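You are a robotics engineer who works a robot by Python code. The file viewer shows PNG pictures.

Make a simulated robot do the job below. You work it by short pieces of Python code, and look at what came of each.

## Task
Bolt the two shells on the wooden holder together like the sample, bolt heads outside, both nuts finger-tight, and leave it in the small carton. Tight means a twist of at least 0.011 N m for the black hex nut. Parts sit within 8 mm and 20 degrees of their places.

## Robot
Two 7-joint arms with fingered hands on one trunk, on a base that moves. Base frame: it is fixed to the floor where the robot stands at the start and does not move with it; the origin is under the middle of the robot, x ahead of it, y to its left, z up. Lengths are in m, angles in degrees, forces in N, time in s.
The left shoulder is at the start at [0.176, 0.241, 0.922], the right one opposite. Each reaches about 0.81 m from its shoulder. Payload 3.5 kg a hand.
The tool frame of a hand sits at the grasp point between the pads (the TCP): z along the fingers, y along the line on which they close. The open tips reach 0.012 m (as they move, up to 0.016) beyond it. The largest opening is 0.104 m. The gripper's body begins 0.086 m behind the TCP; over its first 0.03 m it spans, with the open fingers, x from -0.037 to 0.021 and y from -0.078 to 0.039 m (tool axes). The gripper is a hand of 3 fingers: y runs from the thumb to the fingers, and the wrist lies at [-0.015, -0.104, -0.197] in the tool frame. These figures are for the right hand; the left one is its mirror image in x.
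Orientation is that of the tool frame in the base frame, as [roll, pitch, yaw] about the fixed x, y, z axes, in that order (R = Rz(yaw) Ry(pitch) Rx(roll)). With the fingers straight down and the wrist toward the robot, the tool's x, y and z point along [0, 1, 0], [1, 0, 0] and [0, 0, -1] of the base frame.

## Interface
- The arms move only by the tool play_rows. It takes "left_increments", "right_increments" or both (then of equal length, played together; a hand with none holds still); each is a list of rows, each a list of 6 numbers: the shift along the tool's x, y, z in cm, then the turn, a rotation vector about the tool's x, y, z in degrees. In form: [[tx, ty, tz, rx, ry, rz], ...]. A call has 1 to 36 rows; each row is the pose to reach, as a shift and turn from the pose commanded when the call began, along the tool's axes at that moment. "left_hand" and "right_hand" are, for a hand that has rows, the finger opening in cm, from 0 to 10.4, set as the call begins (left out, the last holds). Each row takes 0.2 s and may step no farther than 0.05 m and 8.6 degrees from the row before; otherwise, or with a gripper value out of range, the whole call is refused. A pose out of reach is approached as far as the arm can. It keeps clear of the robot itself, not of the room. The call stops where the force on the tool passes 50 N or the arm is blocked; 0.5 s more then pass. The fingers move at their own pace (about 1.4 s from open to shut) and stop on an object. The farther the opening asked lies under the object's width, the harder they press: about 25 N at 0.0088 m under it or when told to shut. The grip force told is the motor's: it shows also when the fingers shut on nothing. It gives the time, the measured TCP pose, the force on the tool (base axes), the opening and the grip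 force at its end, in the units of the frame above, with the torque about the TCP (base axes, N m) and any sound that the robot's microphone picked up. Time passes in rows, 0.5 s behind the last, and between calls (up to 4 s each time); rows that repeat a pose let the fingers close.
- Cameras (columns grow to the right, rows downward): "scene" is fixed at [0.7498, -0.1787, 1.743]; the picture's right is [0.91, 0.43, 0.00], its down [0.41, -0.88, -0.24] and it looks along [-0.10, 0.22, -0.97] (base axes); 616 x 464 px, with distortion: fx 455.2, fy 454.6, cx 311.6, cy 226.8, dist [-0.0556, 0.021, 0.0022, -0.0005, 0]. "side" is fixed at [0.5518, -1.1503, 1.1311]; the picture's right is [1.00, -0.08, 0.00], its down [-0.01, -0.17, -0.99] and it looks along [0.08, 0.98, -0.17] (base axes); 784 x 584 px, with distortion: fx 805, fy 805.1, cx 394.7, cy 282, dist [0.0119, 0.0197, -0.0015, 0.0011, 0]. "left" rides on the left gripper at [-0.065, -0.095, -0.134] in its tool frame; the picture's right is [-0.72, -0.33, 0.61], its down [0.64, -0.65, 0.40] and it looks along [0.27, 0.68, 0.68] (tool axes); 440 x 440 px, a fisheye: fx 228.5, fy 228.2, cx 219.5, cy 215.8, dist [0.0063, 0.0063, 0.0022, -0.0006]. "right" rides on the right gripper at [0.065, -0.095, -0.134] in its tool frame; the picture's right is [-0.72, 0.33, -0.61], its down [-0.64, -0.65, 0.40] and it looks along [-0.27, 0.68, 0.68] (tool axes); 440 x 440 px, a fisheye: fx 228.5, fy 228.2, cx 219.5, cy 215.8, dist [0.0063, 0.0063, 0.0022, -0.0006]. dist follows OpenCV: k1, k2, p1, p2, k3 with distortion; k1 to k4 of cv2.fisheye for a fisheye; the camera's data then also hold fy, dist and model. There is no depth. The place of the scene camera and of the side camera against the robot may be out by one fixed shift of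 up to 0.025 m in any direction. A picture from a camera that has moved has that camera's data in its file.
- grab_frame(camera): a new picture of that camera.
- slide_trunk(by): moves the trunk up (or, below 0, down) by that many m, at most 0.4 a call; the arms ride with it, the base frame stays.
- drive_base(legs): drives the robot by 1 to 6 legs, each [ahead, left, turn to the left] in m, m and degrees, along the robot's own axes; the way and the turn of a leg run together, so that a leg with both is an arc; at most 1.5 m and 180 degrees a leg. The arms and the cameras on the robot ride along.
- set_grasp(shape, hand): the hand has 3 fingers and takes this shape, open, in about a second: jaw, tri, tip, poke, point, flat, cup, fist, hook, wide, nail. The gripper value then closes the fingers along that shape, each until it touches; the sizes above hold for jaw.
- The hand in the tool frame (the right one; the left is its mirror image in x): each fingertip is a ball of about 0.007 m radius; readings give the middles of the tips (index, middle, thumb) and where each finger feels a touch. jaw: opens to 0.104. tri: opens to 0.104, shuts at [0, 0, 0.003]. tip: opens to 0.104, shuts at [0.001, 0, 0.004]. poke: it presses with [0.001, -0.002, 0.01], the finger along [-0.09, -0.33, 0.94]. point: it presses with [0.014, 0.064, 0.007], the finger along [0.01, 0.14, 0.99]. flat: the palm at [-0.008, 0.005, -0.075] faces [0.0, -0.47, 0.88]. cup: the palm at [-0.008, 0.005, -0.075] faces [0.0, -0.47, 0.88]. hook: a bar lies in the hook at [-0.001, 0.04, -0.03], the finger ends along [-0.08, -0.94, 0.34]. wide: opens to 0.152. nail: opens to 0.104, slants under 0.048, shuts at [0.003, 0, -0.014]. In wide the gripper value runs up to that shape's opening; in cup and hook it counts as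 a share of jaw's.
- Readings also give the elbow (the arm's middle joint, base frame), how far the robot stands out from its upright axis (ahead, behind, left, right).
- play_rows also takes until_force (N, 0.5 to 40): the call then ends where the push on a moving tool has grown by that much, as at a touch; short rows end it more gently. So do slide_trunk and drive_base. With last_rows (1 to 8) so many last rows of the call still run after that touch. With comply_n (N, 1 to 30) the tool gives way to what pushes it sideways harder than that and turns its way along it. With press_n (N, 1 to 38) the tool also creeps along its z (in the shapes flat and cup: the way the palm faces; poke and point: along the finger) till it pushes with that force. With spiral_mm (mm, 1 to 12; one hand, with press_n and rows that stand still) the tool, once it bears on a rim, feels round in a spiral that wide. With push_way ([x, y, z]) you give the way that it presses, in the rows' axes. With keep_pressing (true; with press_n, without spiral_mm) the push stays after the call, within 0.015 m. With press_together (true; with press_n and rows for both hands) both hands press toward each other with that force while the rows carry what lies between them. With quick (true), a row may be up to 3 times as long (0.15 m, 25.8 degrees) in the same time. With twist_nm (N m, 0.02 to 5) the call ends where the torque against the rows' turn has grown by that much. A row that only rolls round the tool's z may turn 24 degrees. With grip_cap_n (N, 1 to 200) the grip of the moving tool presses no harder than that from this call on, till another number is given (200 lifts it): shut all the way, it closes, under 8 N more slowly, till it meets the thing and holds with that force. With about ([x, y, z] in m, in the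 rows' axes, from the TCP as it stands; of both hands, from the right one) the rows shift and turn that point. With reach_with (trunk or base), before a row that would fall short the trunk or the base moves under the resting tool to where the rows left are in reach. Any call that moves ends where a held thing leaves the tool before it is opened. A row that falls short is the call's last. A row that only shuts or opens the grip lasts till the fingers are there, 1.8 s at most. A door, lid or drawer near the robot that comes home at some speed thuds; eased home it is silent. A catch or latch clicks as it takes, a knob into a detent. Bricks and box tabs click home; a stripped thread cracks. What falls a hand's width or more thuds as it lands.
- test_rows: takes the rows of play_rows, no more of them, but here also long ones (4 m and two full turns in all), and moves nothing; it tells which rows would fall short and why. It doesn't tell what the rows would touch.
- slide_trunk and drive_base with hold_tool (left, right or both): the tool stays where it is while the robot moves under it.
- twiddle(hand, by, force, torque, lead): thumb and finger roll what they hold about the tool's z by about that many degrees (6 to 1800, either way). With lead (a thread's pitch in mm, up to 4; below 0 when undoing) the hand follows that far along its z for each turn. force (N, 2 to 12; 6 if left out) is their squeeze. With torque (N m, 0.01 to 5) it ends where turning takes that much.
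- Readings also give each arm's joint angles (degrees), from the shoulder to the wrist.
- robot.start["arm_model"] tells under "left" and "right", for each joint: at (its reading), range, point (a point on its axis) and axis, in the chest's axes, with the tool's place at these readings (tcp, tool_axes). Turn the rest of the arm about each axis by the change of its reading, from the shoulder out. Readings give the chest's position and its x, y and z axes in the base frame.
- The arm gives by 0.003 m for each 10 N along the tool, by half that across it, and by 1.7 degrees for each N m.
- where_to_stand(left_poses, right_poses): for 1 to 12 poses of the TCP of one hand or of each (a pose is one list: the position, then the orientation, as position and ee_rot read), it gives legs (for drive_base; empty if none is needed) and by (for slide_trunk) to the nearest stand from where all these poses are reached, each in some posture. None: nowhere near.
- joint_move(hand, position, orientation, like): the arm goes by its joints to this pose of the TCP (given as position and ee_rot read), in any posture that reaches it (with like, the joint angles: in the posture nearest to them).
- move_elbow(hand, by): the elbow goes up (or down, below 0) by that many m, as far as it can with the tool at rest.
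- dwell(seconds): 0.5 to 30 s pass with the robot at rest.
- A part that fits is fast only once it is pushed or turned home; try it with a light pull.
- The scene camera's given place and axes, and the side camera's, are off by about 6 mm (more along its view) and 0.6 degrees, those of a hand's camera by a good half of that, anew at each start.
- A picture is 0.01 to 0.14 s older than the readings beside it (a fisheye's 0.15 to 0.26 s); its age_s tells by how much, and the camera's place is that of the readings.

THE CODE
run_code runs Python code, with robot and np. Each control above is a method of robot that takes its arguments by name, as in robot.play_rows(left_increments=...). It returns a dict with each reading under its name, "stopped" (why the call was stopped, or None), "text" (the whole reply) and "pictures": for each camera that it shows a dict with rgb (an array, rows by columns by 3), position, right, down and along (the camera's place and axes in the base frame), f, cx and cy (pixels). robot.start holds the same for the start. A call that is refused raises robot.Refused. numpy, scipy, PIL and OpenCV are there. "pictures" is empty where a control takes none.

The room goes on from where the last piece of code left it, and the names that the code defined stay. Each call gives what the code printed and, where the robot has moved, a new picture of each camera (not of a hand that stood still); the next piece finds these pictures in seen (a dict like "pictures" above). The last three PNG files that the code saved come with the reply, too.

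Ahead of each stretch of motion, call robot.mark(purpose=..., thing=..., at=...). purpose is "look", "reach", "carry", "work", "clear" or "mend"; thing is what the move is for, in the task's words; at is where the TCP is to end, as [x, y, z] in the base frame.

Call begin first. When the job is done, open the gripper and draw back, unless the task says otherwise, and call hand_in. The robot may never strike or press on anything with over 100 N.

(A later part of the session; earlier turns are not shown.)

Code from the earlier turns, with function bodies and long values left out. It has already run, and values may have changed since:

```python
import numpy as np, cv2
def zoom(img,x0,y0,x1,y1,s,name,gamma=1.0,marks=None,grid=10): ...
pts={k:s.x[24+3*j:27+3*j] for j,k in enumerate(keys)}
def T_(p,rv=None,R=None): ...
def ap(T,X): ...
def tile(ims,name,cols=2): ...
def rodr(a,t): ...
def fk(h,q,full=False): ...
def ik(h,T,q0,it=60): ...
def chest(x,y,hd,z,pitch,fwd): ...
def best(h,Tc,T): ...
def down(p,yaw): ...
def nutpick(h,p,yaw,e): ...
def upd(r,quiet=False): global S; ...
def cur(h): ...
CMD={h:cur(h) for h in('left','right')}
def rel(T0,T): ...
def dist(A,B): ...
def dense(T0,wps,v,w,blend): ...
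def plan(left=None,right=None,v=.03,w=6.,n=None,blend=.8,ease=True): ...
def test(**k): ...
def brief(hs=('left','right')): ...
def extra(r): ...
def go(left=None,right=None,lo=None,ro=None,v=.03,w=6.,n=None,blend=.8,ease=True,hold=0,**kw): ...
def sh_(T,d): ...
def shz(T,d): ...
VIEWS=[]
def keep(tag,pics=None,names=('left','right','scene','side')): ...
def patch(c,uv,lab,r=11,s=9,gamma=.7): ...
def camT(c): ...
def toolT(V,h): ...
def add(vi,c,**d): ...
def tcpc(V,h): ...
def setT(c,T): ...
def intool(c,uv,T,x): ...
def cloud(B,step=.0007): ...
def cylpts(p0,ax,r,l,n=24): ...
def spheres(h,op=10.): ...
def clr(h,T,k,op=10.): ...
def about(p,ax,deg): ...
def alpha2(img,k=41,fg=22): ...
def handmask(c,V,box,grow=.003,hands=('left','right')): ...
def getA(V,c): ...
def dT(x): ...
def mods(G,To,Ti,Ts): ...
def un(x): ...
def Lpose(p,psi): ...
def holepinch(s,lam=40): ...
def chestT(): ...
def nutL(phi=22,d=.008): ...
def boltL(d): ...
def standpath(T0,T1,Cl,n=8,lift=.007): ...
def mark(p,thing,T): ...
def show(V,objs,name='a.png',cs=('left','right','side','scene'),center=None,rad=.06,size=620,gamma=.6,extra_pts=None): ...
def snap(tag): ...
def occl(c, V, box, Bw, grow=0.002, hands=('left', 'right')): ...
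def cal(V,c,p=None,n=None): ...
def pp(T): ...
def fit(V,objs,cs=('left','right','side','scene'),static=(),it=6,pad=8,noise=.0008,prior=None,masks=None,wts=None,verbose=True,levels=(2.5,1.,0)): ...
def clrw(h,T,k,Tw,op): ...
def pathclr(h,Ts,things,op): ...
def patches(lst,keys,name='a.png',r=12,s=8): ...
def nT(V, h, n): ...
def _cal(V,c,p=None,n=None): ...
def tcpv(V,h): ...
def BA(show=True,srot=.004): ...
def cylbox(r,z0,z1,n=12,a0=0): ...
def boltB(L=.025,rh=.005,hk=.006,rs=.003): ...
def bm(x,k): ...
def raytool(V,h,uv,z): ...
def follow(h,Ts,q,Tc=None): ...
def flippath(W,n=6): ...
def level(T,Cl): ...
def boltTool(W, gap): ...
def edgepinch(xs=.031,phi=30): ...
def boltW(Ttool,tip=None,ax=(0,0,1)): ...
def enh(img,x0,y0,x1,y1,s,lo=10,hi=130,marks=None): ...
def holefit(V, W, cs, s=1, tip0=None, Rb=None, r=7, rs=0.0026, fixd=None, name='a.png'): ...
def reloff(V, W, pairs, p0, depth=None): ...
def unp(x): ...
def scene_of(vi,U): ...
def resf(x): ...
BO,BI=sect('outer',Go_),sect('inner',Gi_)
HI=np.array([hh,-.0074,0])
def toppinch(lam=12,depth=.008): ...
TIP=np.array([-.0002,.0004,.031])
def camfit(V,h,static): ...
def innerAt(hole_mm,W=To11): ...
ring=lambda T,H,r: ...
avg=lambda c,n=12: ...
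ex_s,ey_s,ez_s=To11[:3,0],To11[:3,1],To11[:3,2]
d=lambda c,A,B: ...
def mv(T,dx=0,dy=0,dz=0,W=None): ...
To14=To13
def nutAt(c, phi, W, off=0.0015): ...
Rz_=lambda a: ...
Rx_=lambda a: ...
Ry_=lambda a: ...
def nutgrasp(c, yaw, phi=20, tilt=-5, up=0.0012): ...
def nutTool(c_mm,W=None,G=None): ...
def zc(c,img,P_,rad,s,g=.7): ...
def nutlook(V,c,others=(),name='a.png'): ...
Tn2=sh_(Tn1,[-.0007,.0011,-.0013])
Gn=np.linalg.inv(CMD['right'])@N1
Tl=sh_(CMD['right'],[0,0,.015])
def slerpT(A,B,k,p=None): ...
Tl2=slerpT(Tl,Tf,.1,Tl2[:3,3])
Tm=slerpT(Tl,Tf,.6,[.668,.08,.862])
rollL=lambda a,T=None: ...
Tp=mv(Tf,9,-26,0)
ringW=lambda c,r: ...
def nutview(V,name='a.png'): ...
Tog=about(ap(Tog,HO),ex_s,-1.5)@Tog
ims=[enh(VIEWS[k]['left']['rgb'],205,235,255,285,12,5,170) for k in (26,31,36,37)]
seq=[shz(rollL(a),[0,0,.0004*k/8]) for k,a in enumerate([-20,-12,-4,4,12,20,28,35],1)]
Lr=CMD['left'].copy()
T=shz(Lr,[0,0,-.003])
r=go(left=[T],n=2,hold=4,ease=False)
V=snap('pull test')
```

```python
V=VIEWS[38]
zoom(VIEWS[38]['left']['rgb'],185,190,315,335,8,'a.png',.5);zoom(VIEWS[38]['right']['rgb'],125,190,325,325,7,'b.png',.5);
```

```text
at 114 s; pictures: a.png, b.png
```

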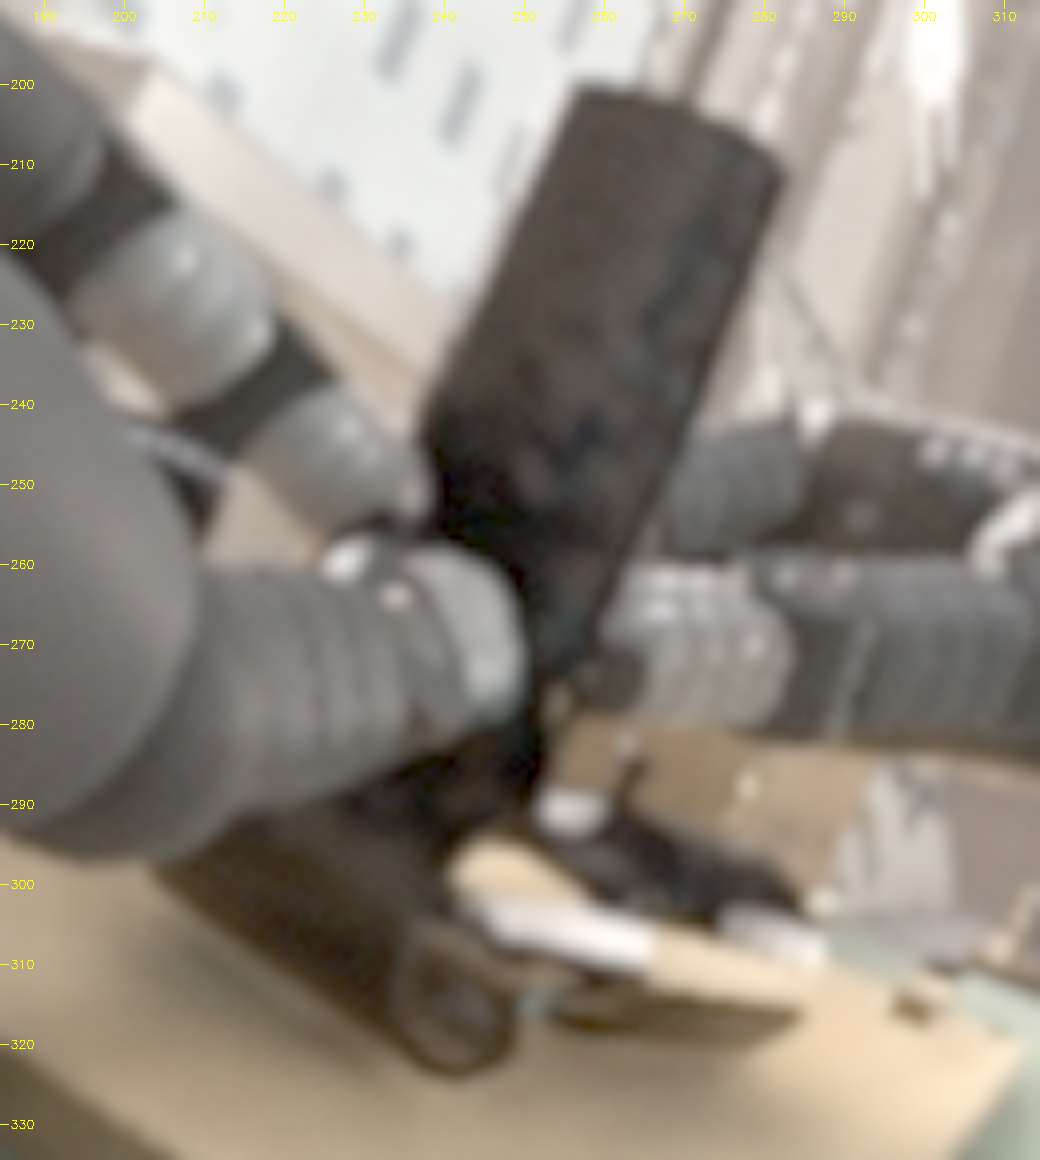

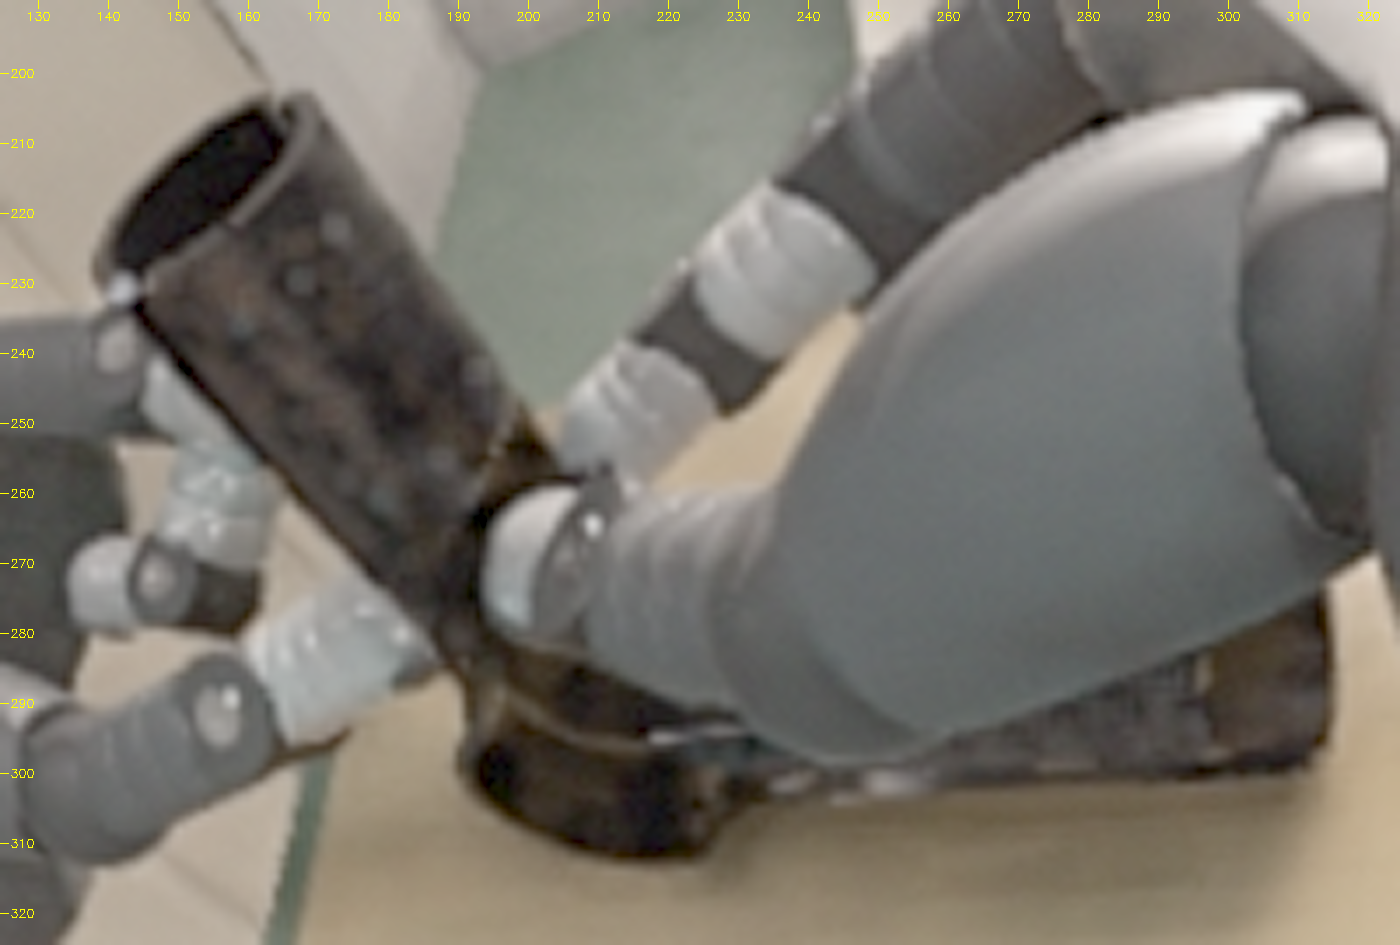

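```python
def report(V,To,Ti):
    print('inner rel',np.round(rel(To,Ti),1),'hole',(ap(np.linalg.inv(To),ap(Ti,HI))*1000).round(1),'outer vs To14',np.round(rel(To14,To),2))
    for h in('left','right'):
        T=tcpv(V,h);tp=ap(T,np.array(V['S'][h+'_fingertips'])[[0,2]]);print(h,'tips in outer',(ap(np.linalg.inv(To),tp)*1000).round(1).tolist(),'in inner',(ap(np.linalg.inv(Ti),tp)*1000).round(1).tolist())
    print('tip',(ap(np.linalg.inv(To),ap(tcpv(V,'left'),TIP))*1000).round(1),'nut',(ap(np.linalg.inv(To),(tcpv(V,'right')@Gn)[:3,3])*1000).round(1))
res={}
for k in (38,39):
    V=VIEWS[k];V.pop(('n','left'),None);V.pop(('n','right'),None)
    h0=ap(Tog,[.0295,-.002,0]);Tig=Tog.copy();Tig[:3,3]=h0-Tig[:3,:3]@np.array(HI);Tig=about(h0,ez_s,2 if k==38 else -3)@Tig
    a,b=fit(V,[(BO,Tog),(BI,Tig)],prior=[.05,.01,.01,.01,.03,.02]+[.01]*6,masks={'left':[(240,284,292,312)],'right':[(225,270,330,300)]})
    report(V,a,b);res[k]=(a,b);show(V,[ap(a,BO),ap(b,BI)],'abc'[k-38]+'.png',rad=.075)
```

```text
fit 176.5 moved [ 0.6 -1.3  0.4 -0.  -0.9 -0.  -0.6  0.3  4.6  0.1  4.  -0.8] cam offs [ 0.8 -0.   1.3 -1.5  0.2 -1.9]
inner rel [-0.   0.6  0.6  0.   5.6  1.2] hole [28.6 -0.6  3.5] outer vs To14 [ 0.06  0.03  0.04 -1.51 -1.04 -0.02]
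left tips in outer [[34.8, 19.3, -9.0], [22.5, 20.1, 9.0]] in inner [[36.5, 12.4, -11.8], [22.6, 13.4, 4.8]]
right tips in outer [[28.8, -10.7, -11.1], [29.9, -10.8, 7.9]] in inner [[30.1, -17.5, -14.6], [29.4, -17.7, 4.5]]
tip [29.5 -8.  -2.9] nut [ 28.2 -10.2  -1.5]
fit 211.2 moved [ 0.3  1.2  0.4  1.3 -0.2 -0.  -2.6  3.2  2.4  1.8  3.3 -2.9] cam offs [ 0.9  0.1  1.1 -2.1  0.1 -2. ]
inner rel [ 0.   1.   0.4  0.7  4.1 -6.4] hole [27.8 -0.2  1.8] outer vs To14 [ 0.03  0.27  0.09 -0.06 -0.28 -0.03]
left tips in outer [[35.0, 19.2, -9.3], [22.6, 20.5, 8.5]] in inner [[34.6, 12.6, -10.8], [20.8, 12.6, 6.0]]
right tips in outer [[29.1, -13.3, -10.4], [30.0, -13.0, 8.7]] in inner [[32.3, -20.4, -11.8], [31.9, -19.8, 7.2]]
tip [29.6 -8.  -2.5] nut [ 28.4 -12.6  -0.8]
at 114 s; pictures: a.png, b.png
```

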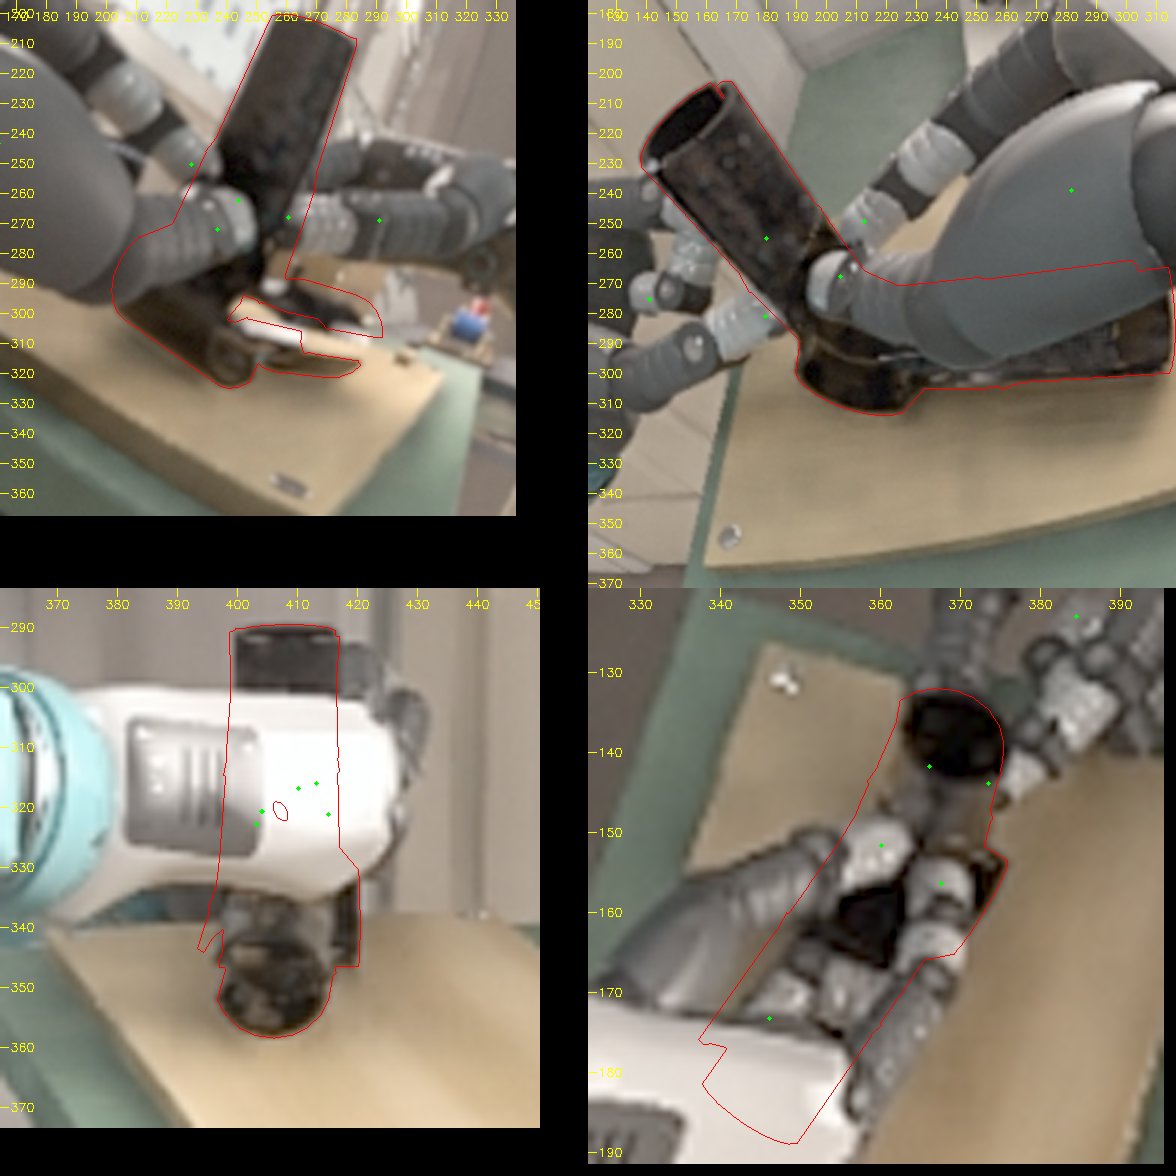

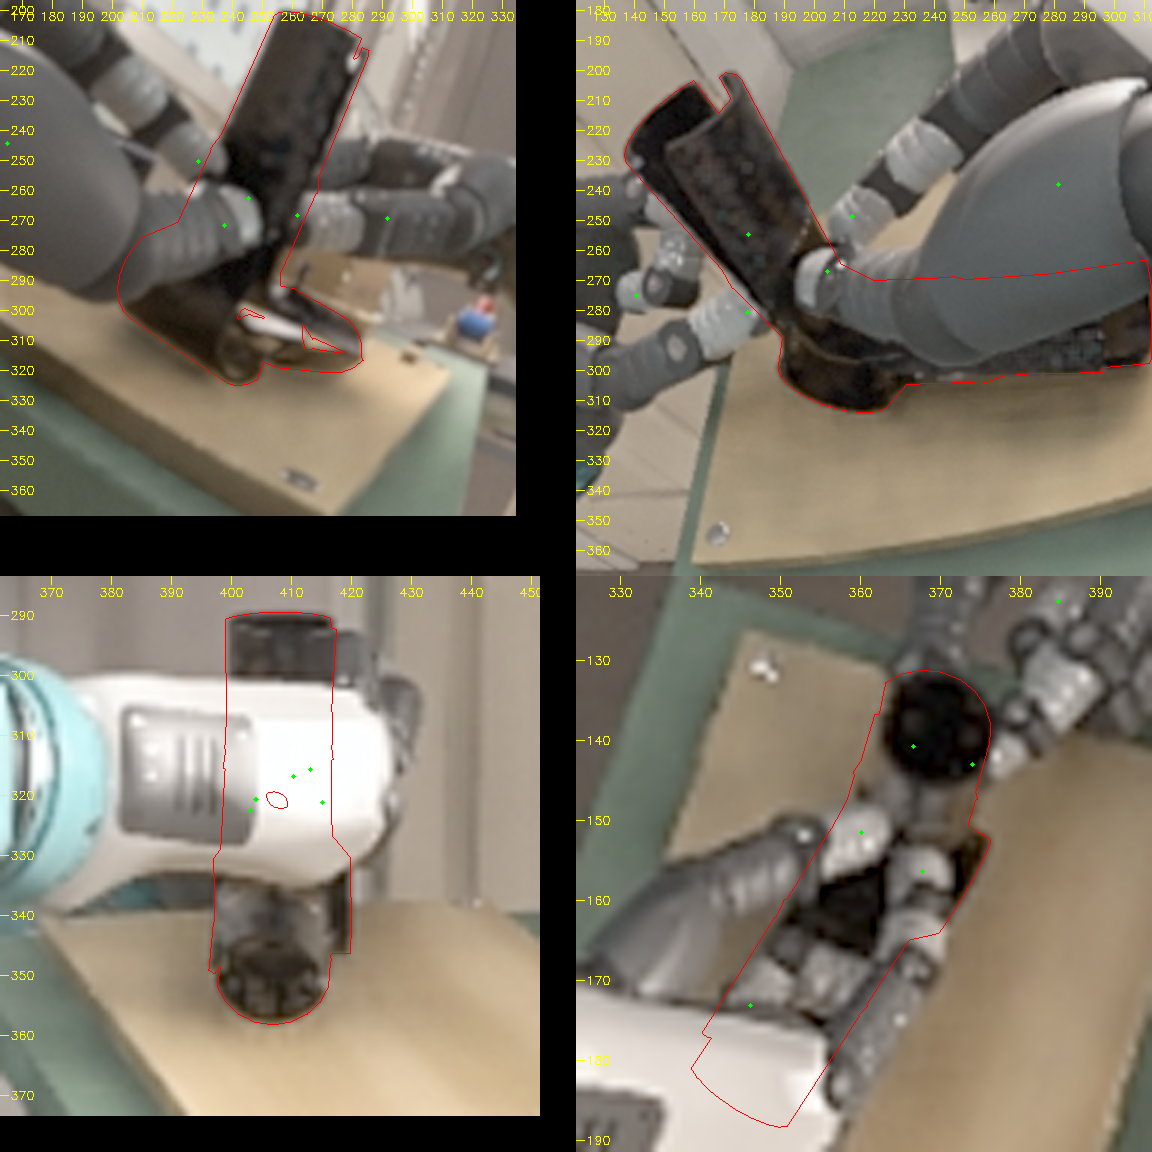

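```python
To15=res[39][0];Ti17=res[39][1]
L0=CMD['left']@T_([0,0,0],R=Rz_(-35))
Tb=mv(CMD['right'],1,-14,0)
Tdown=sh_(Tn2,[0,0,.0008])
wps=[Tb,Tp,Tm,Tl2,Tl,Tdown]
mark('mend','nut 1',Tdown)
r=go(left=[L0],right=wps,v=.028,w=7,hold=1)
V=snap('nut back')
nutlook(V,pts['n1'])
```

```text
t 118.6
  + left_touch : [[-0.0003, 0.0042, 0.0037], None, [-0.0009, -0.0055, 0.002]]
  + right_touch : [[0.001, 0.0048, 0.0033], None, [0.0012, -0.0053, 0.0023]]
  + left joints allow a turn about the tool's z of : [100.0, -190.0]
  + right joints allow a turn about the tool's z of : [30.0, -230.0]
left pos [0.681, 0.2345, 0.8327] rot [4.2, 89.7, -92.3] F [-0.2, 0.9, 0.9] M [-0.06, -0.02, 0.02] open 0.008 grip 4.6 
   tips [[-0.0008, 0.0096, 0.004], [0.0081, -0.0033, -0.0569], [-0.0004, -0.0121, 0.0023]] q [-5.0, 24.9, -0.7, 99.3, 121.5, -43.5, -10.1] err(tool mm,deg) [ 0.7  0.1  1.9  0.3 -0.3  0. ]
right pos [0.6665, -0.0113, 0.8012] rot [174.8, 20.1, 94.8] F [0.0, 0.1, 2.3] M [0.03, -0.01, -0.01] open 0.0052 grip 9.6 
   tips [[0.0007, 0.0094, 0.0038], [-0.0075, -0.0022, -0.0598], [0.0009, -0.0099, 0.0034]] q [63.7, 24.6, -86.0, 116.3, 9.4, -95.1, 60.9] err(tool mm,deg) [ 1.1 -0.8  0.4 -0.1 -0.1  0.2]
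nut back 40 left cam-cmd [-0.5 -1.4 -0.9] read-cmd [-0.1 -1.9 -0.7] rot [ 0.2 -0.1  0. ]
nut back 40 right cam-cmd [-0.8  0.4  1.1] read-cmd [-0.8  0.8 -0.8] rot [-0.1 -0.   0.1]
tips-nut [[  8.3   2.2   1.7]
 [-10.8   0.3   0.4]]
[[209.1, 261.9], [213.3, 252.3], [204.3, 271.7]]
[[417.8, 376.3], [423.3, 374.6], [410.4, 376.2]]
[[316.5, 245.1], [320.6, 245.7], [311.9, 242.8]]
at 119 s; pictures: scene, right, left, side, a.png
```

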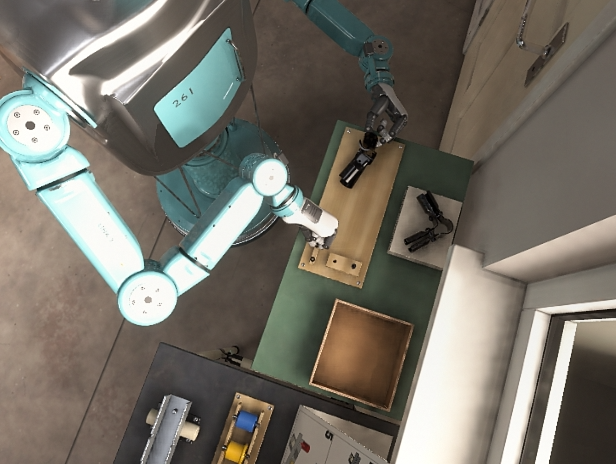

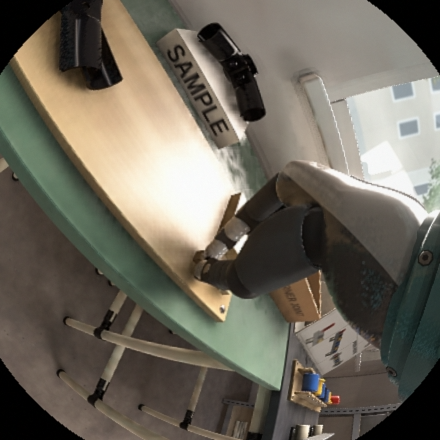

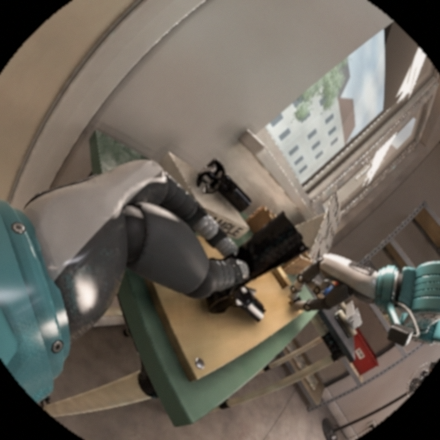

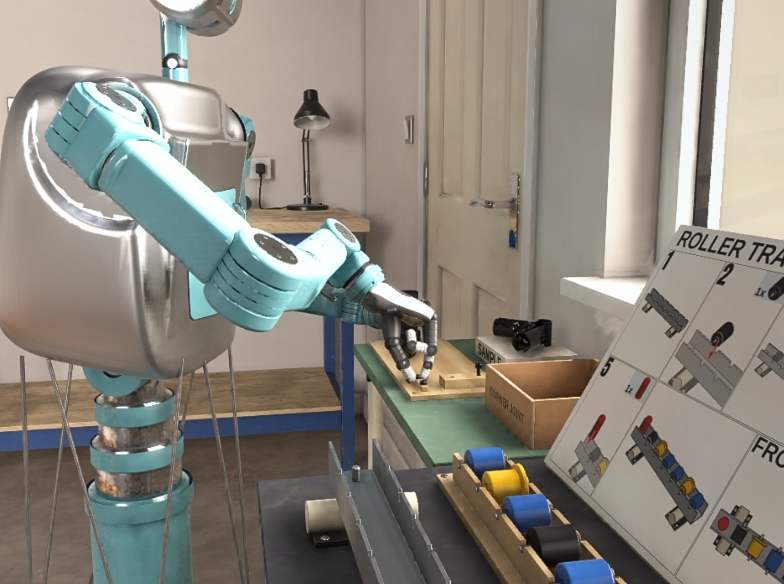

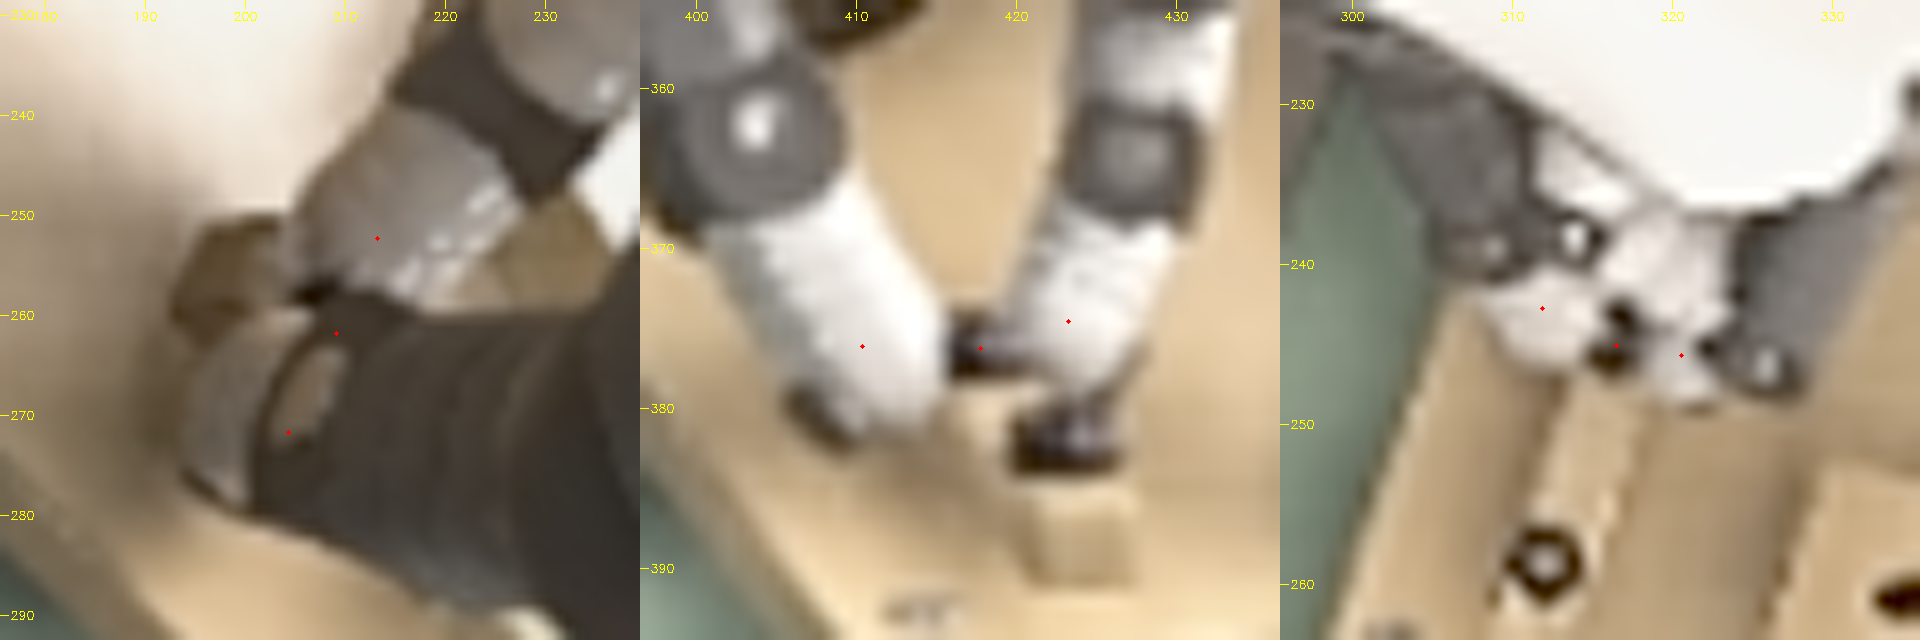

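```python
T0=CMD['right'].copy();Tu=sh_(T0,[0,0.001,.022])
mark('mend','nut 1',Tu)
seq=[T0,sh_(T0,[0,0,.002]),sh_(T0,[0,0,.010]),sh_(T0,[0,.001,.018]),Tu]
r=upd(robot.play_rows(right_increments=[rel(T0,T) for T in seq],right_hand=1.6),True);CMD['right']=Tu
r=upd(robot.set_grasp(shape='nail',hand='right'))
V=snap('nail open')
tile([zoom(avg('side',4),360,290,480,400,6,None,.7),zoom(avg('right',4),120,150,320,350,3,None,.7),zoom(avg('scene',4),280,200,360,280,8,None,.7)],'a.png',3)
```

```text
t: 121.5
left_position: [0.6811, 0.2346, 0.8328]
left_ee_rot: [24.6, 89.7, -71.8]
left_ft_force: [0.5, 0.5, 1.0]
left_ft_torque: [0.03, -0.01, -0.01]
left_opening: 0.0061
left_grip_force: 4.7
left_shape: tip
left_fingertips: [[-0.0008, 0.0096, 0.004], [0.0081, -0.0033, -0.0569], [-0.0003, -0.0118, 0.0023]]
left_touch: [[-0.0005, 0.0043, 0.004], -, [-0.0007, -0.006, 0.0029]]
left_joint angles: [-5.0, 24.9, -0.6, 99.4, 121.5, -43.5, -10.1]
left_elbow: [0.3357, 0.5119, 0.8747]
right_position: [0.6651, -0.0114, 0.8235]
right_ee_rot: [174.9, 20.1, 94.9]
right_ft_force: [-0.9, 0.8, -0.1]
right_ft_torque: [0.02, -0.03, 0.01]
right_opening: 0.0976
right_grip_force: 0.1
right_shape: nail
right_fingertips: [[-0.0001, 0.0577, 0.003], [-0.0098, -0.004, -0.0465], [0.0006, -0.0581, 0.002]]
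right_joint angles: [66.0, 24.5, -84.9, 118.8, 12.2, -98.0, 60.6]
right_elbow: [0.4644, -0.2416, 0.9915]
trunk travel left (down, up): [-0.245, 0.509]
robot x, y, heading: [0.2153, 0.16, -11.8]
stands out: [0.537, 0.24, 0.429, 0.397]
chest position: [0.2806, 0.1449, 1.1517]
chest axes: [[0.9635, -0.2027, -0.175], [0.2059, 0.9786, 0.0], [0.1713, -0.036, 0.9846]]
nail open 41 left cam-cmd [-0.4 -1.3 -0.8] read-cmd [ 0.  -1.8 -0.6] rot [ 0.2 -0.1  0.1]
nail open 41 right cam-cmd [-1.8  0.4 -0.8] read-cmd [-2.2 -0.3 -0.5] rot [-0.1 -0.1  0.1]
at 122 s; pictures: scene, right, side
```

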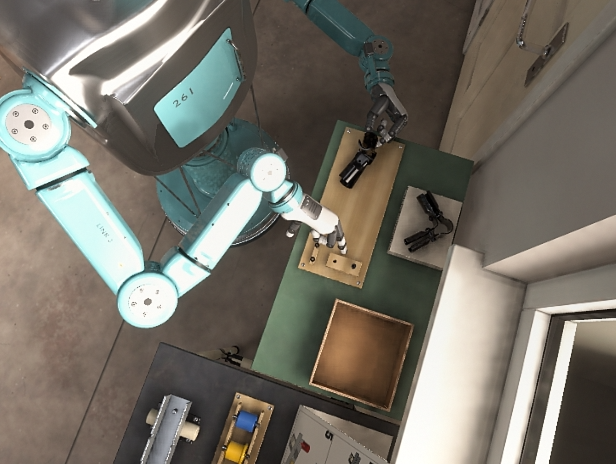

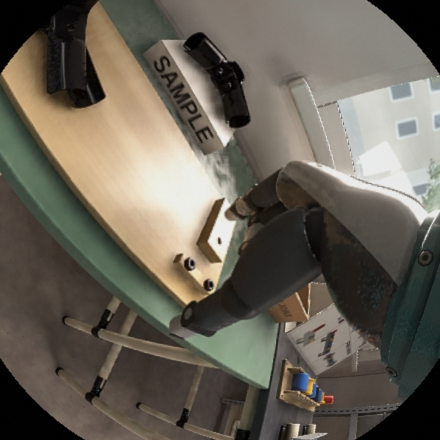

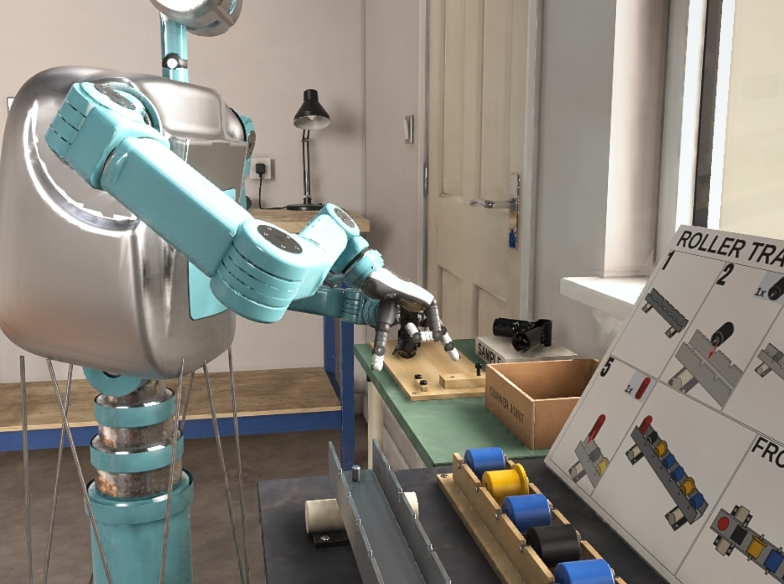

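```python
CMD['right']=sh_(CMD['right'],[-.0015,0,-.0004])
R=down(pts['n1'],6)[:3,:3]@Ry_(-16)
Th=T_(pts['n1']+[-.001,.001,.024]-R@np.array([.003,0,-.007]),R=R)
print(rel(CMD['right'],Th))
mark('mend','nut 1',Th)
r=go(right=[Th],n=4,hold=3,ro=2.0)
V=snap('nail 2cm')
nutlook(V,pts['n1'],name='b.png')
tile([zoom(avg('side',4),375,300,465,400,8,None,.7),zoom(avg('right',4),160,170,320,330,5,None,.7)],'a.png',2)
```

```text
[-0.3423487452612506, 0.02166355216792759, 0.8788704568301609, 4.688774084464374, 4.038706892733562, -0.7760868895285188]
t 123.5
  + left_mean force : [0.16, 0.43, 0.92]
  + left_touch : [[-0.0012, 0.0037, 0.0036], None, [-0.0012, -0.0054, 0.0027]]
  + right_mean force : [-0.41, -0.02, -0.22]
  + right joints allow a turn about the tool's z of : [30.0, -220.0]
right pos [0.6679, -0.0175, 0.8157] rot [-180.0, 15.9, 96.0] F [-0.5, 0.8, 0.2] M [0.01, -0.03, 0.01] open 0.0233 grip 0.0 
   tips [[0.0017, 0.0176, -0.0138], [-0.0098, -0.004, -0.0465], [0.0017, -0.0196, -0.0148]] q [65.5, 26.4, -81.0, 116.6, 19.3, -93.9, 58.7] err(tool mm,deg) [-0.1  0.5  0.9  0.   0.1 -0. ]
nail 2cm 42 left cam-cmd [-0.4 -1.3 -0.8] read-cmd [ 0.  -1.8 -0.6] rot [ 0.2 -0.1  0.1]
nail 2cm 42 right cam-cmd [ 0.8 -0.2  0.2] read-cmd [ 0.6 -0.3 -0.9] rot [ 0.   0.1 -0. ]
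tips-nut [[ 17.2   3.3  31.1]
 [-19.8  -0.4  32.1]]
[[192.2, 259.6], [230.1, 236.4], [213.8, 276.7]]
[[417.8, 376.3], [429.3, 354.8], [404.3, 355.4]]
[[316.5, 245.1], [324.9, 244.3], [307.7, 238.1]]
at 124 s; pictures: scene, right, side, b.png, a.png
```

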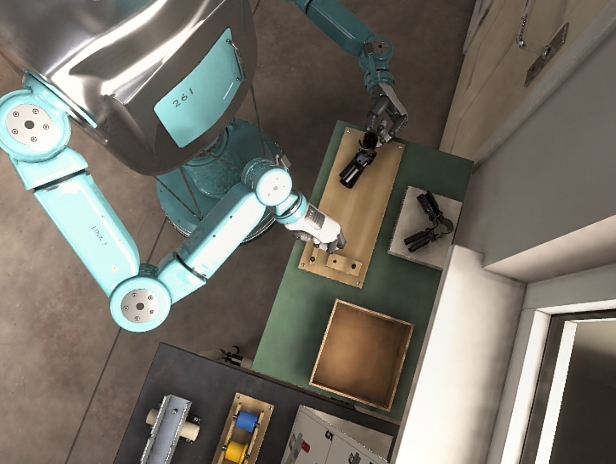

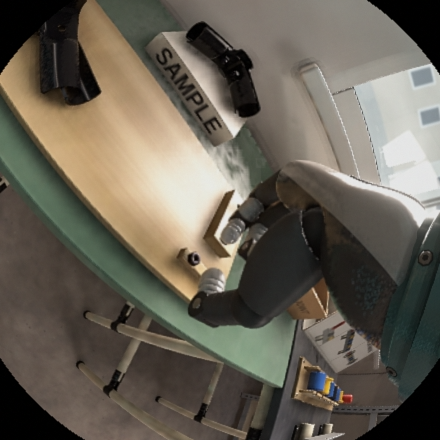

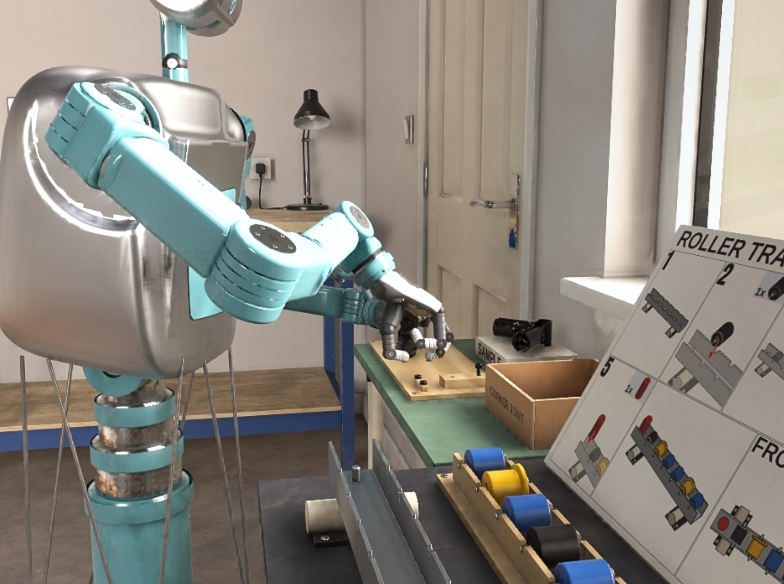

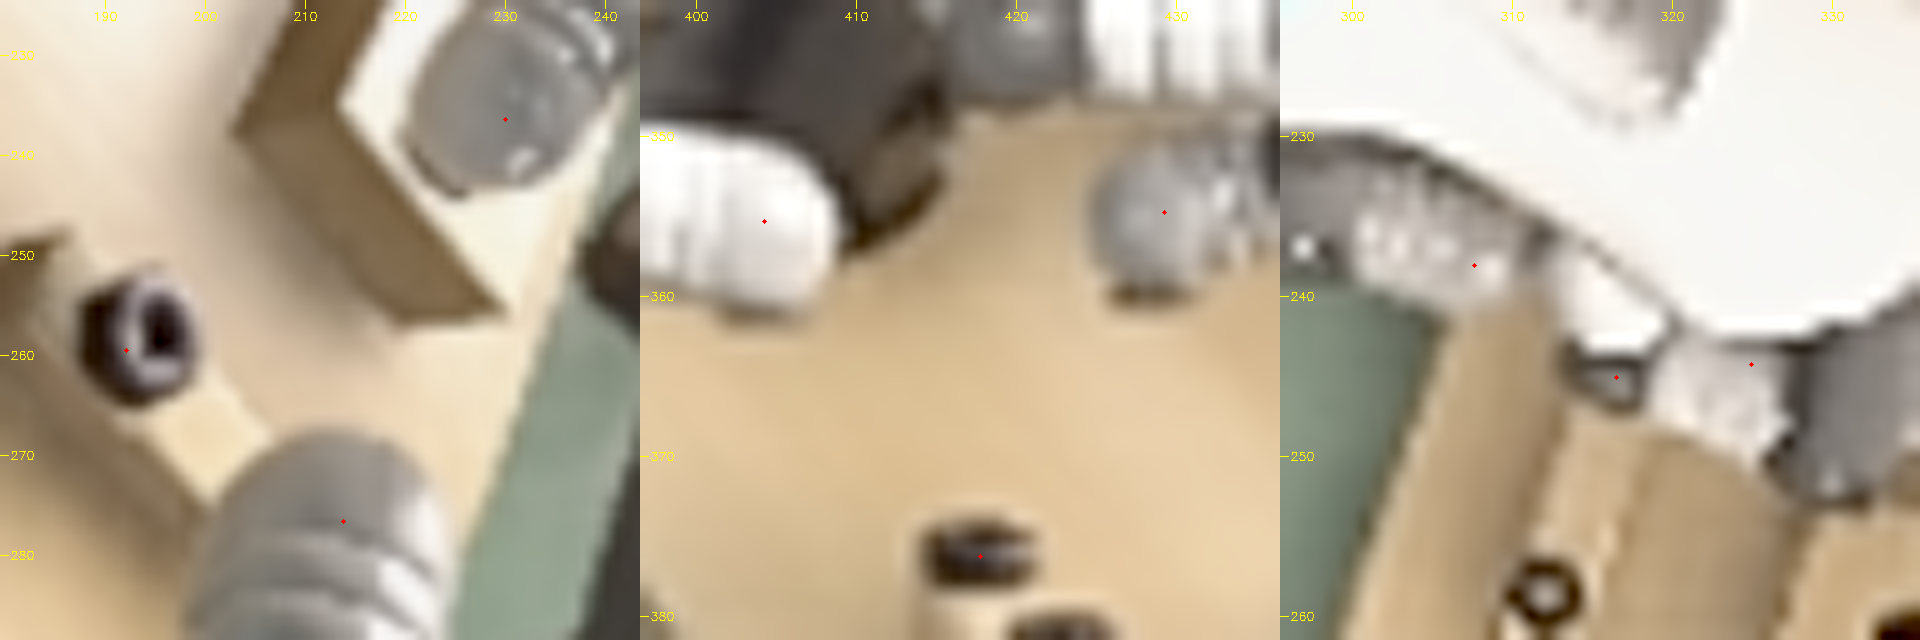

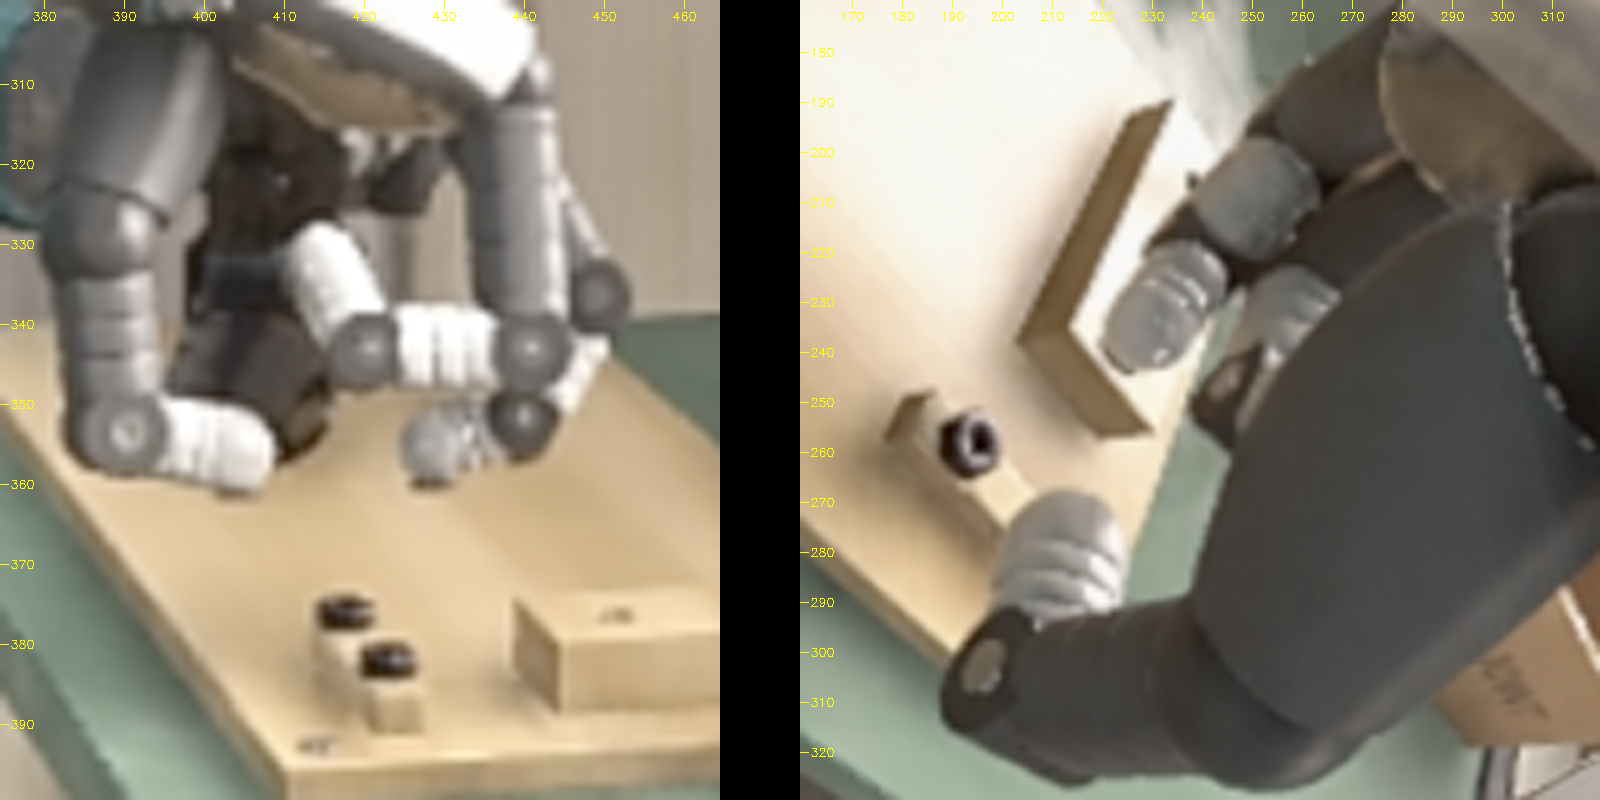

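```python
MIDN=np.array([.0022,-.0007,-.0142])
n1=pts['n1']+[-.0005,.0005,0]
R=down(n1,6)[:3,:3]@Ry_(-17)@Rx_(-1)
Tn3=T_(n1+[0,0,.004]-R@MIDN-[.0006,-.0002,0],R=R)
mark('mend','nut 1',Tn3)
r=go(right=[Tn3],n=5,hold=1)
V=snap('nail at nut')
nutlook(V,n1)
```

```text
t 124.9
  + left_touch : [[-0.0011, 0.0044, 0.0049], None, [-0.0011, -0.0057, 0.0031]]
  + right joints allow a turn about the tool's z of : [40.0, -220.0]
right pos [0.6697, -0.0188, 0.79] rot [179.0, 17.1, 95.7] F [-0.2, -0.6, -0.4] M [-0.03, 0.01, 0.0] open 0.0202 grip 0.1 
   tips [[0.0021, 0.0169, -0.0135], [-0.0098, -0.004, -0.0465], [0.0019, -0.0171, -0.0155]] q [63.0, 26.0, -83.5, 113.9, 14.4, -91.3, 59.5] err(tool mm,deg) [-0.3  1.4 -0.4  0.1 -0.1  0.3]
nail at nut 43 left cam-cmd [-0.4 -1.3 -0.8] read-cmd [ 0.  -1.8 -0.6] rot [ 0.2 -0.1  0.1]
nail at nut 43 right cam-cmd [1.  1.2 1.1] read-cmd [1.4 0.  0.5] rot [ 0.  -0.2  0.3]
tips-nut [[ 18.    3.    4.8]
 [-15.9  -0.2   6.1]]
[[217.0, 257.2], [229.1, 236.9], [215.5, 273.2]]
[[417.4, 376.2], [429.4, 372.2], [406.6, 372.4]]
[[316.4, 244.8], [324.8, 246.7], [309.5, 241.1]]
at 125 s; pictures: scene, right, side, a.png
```

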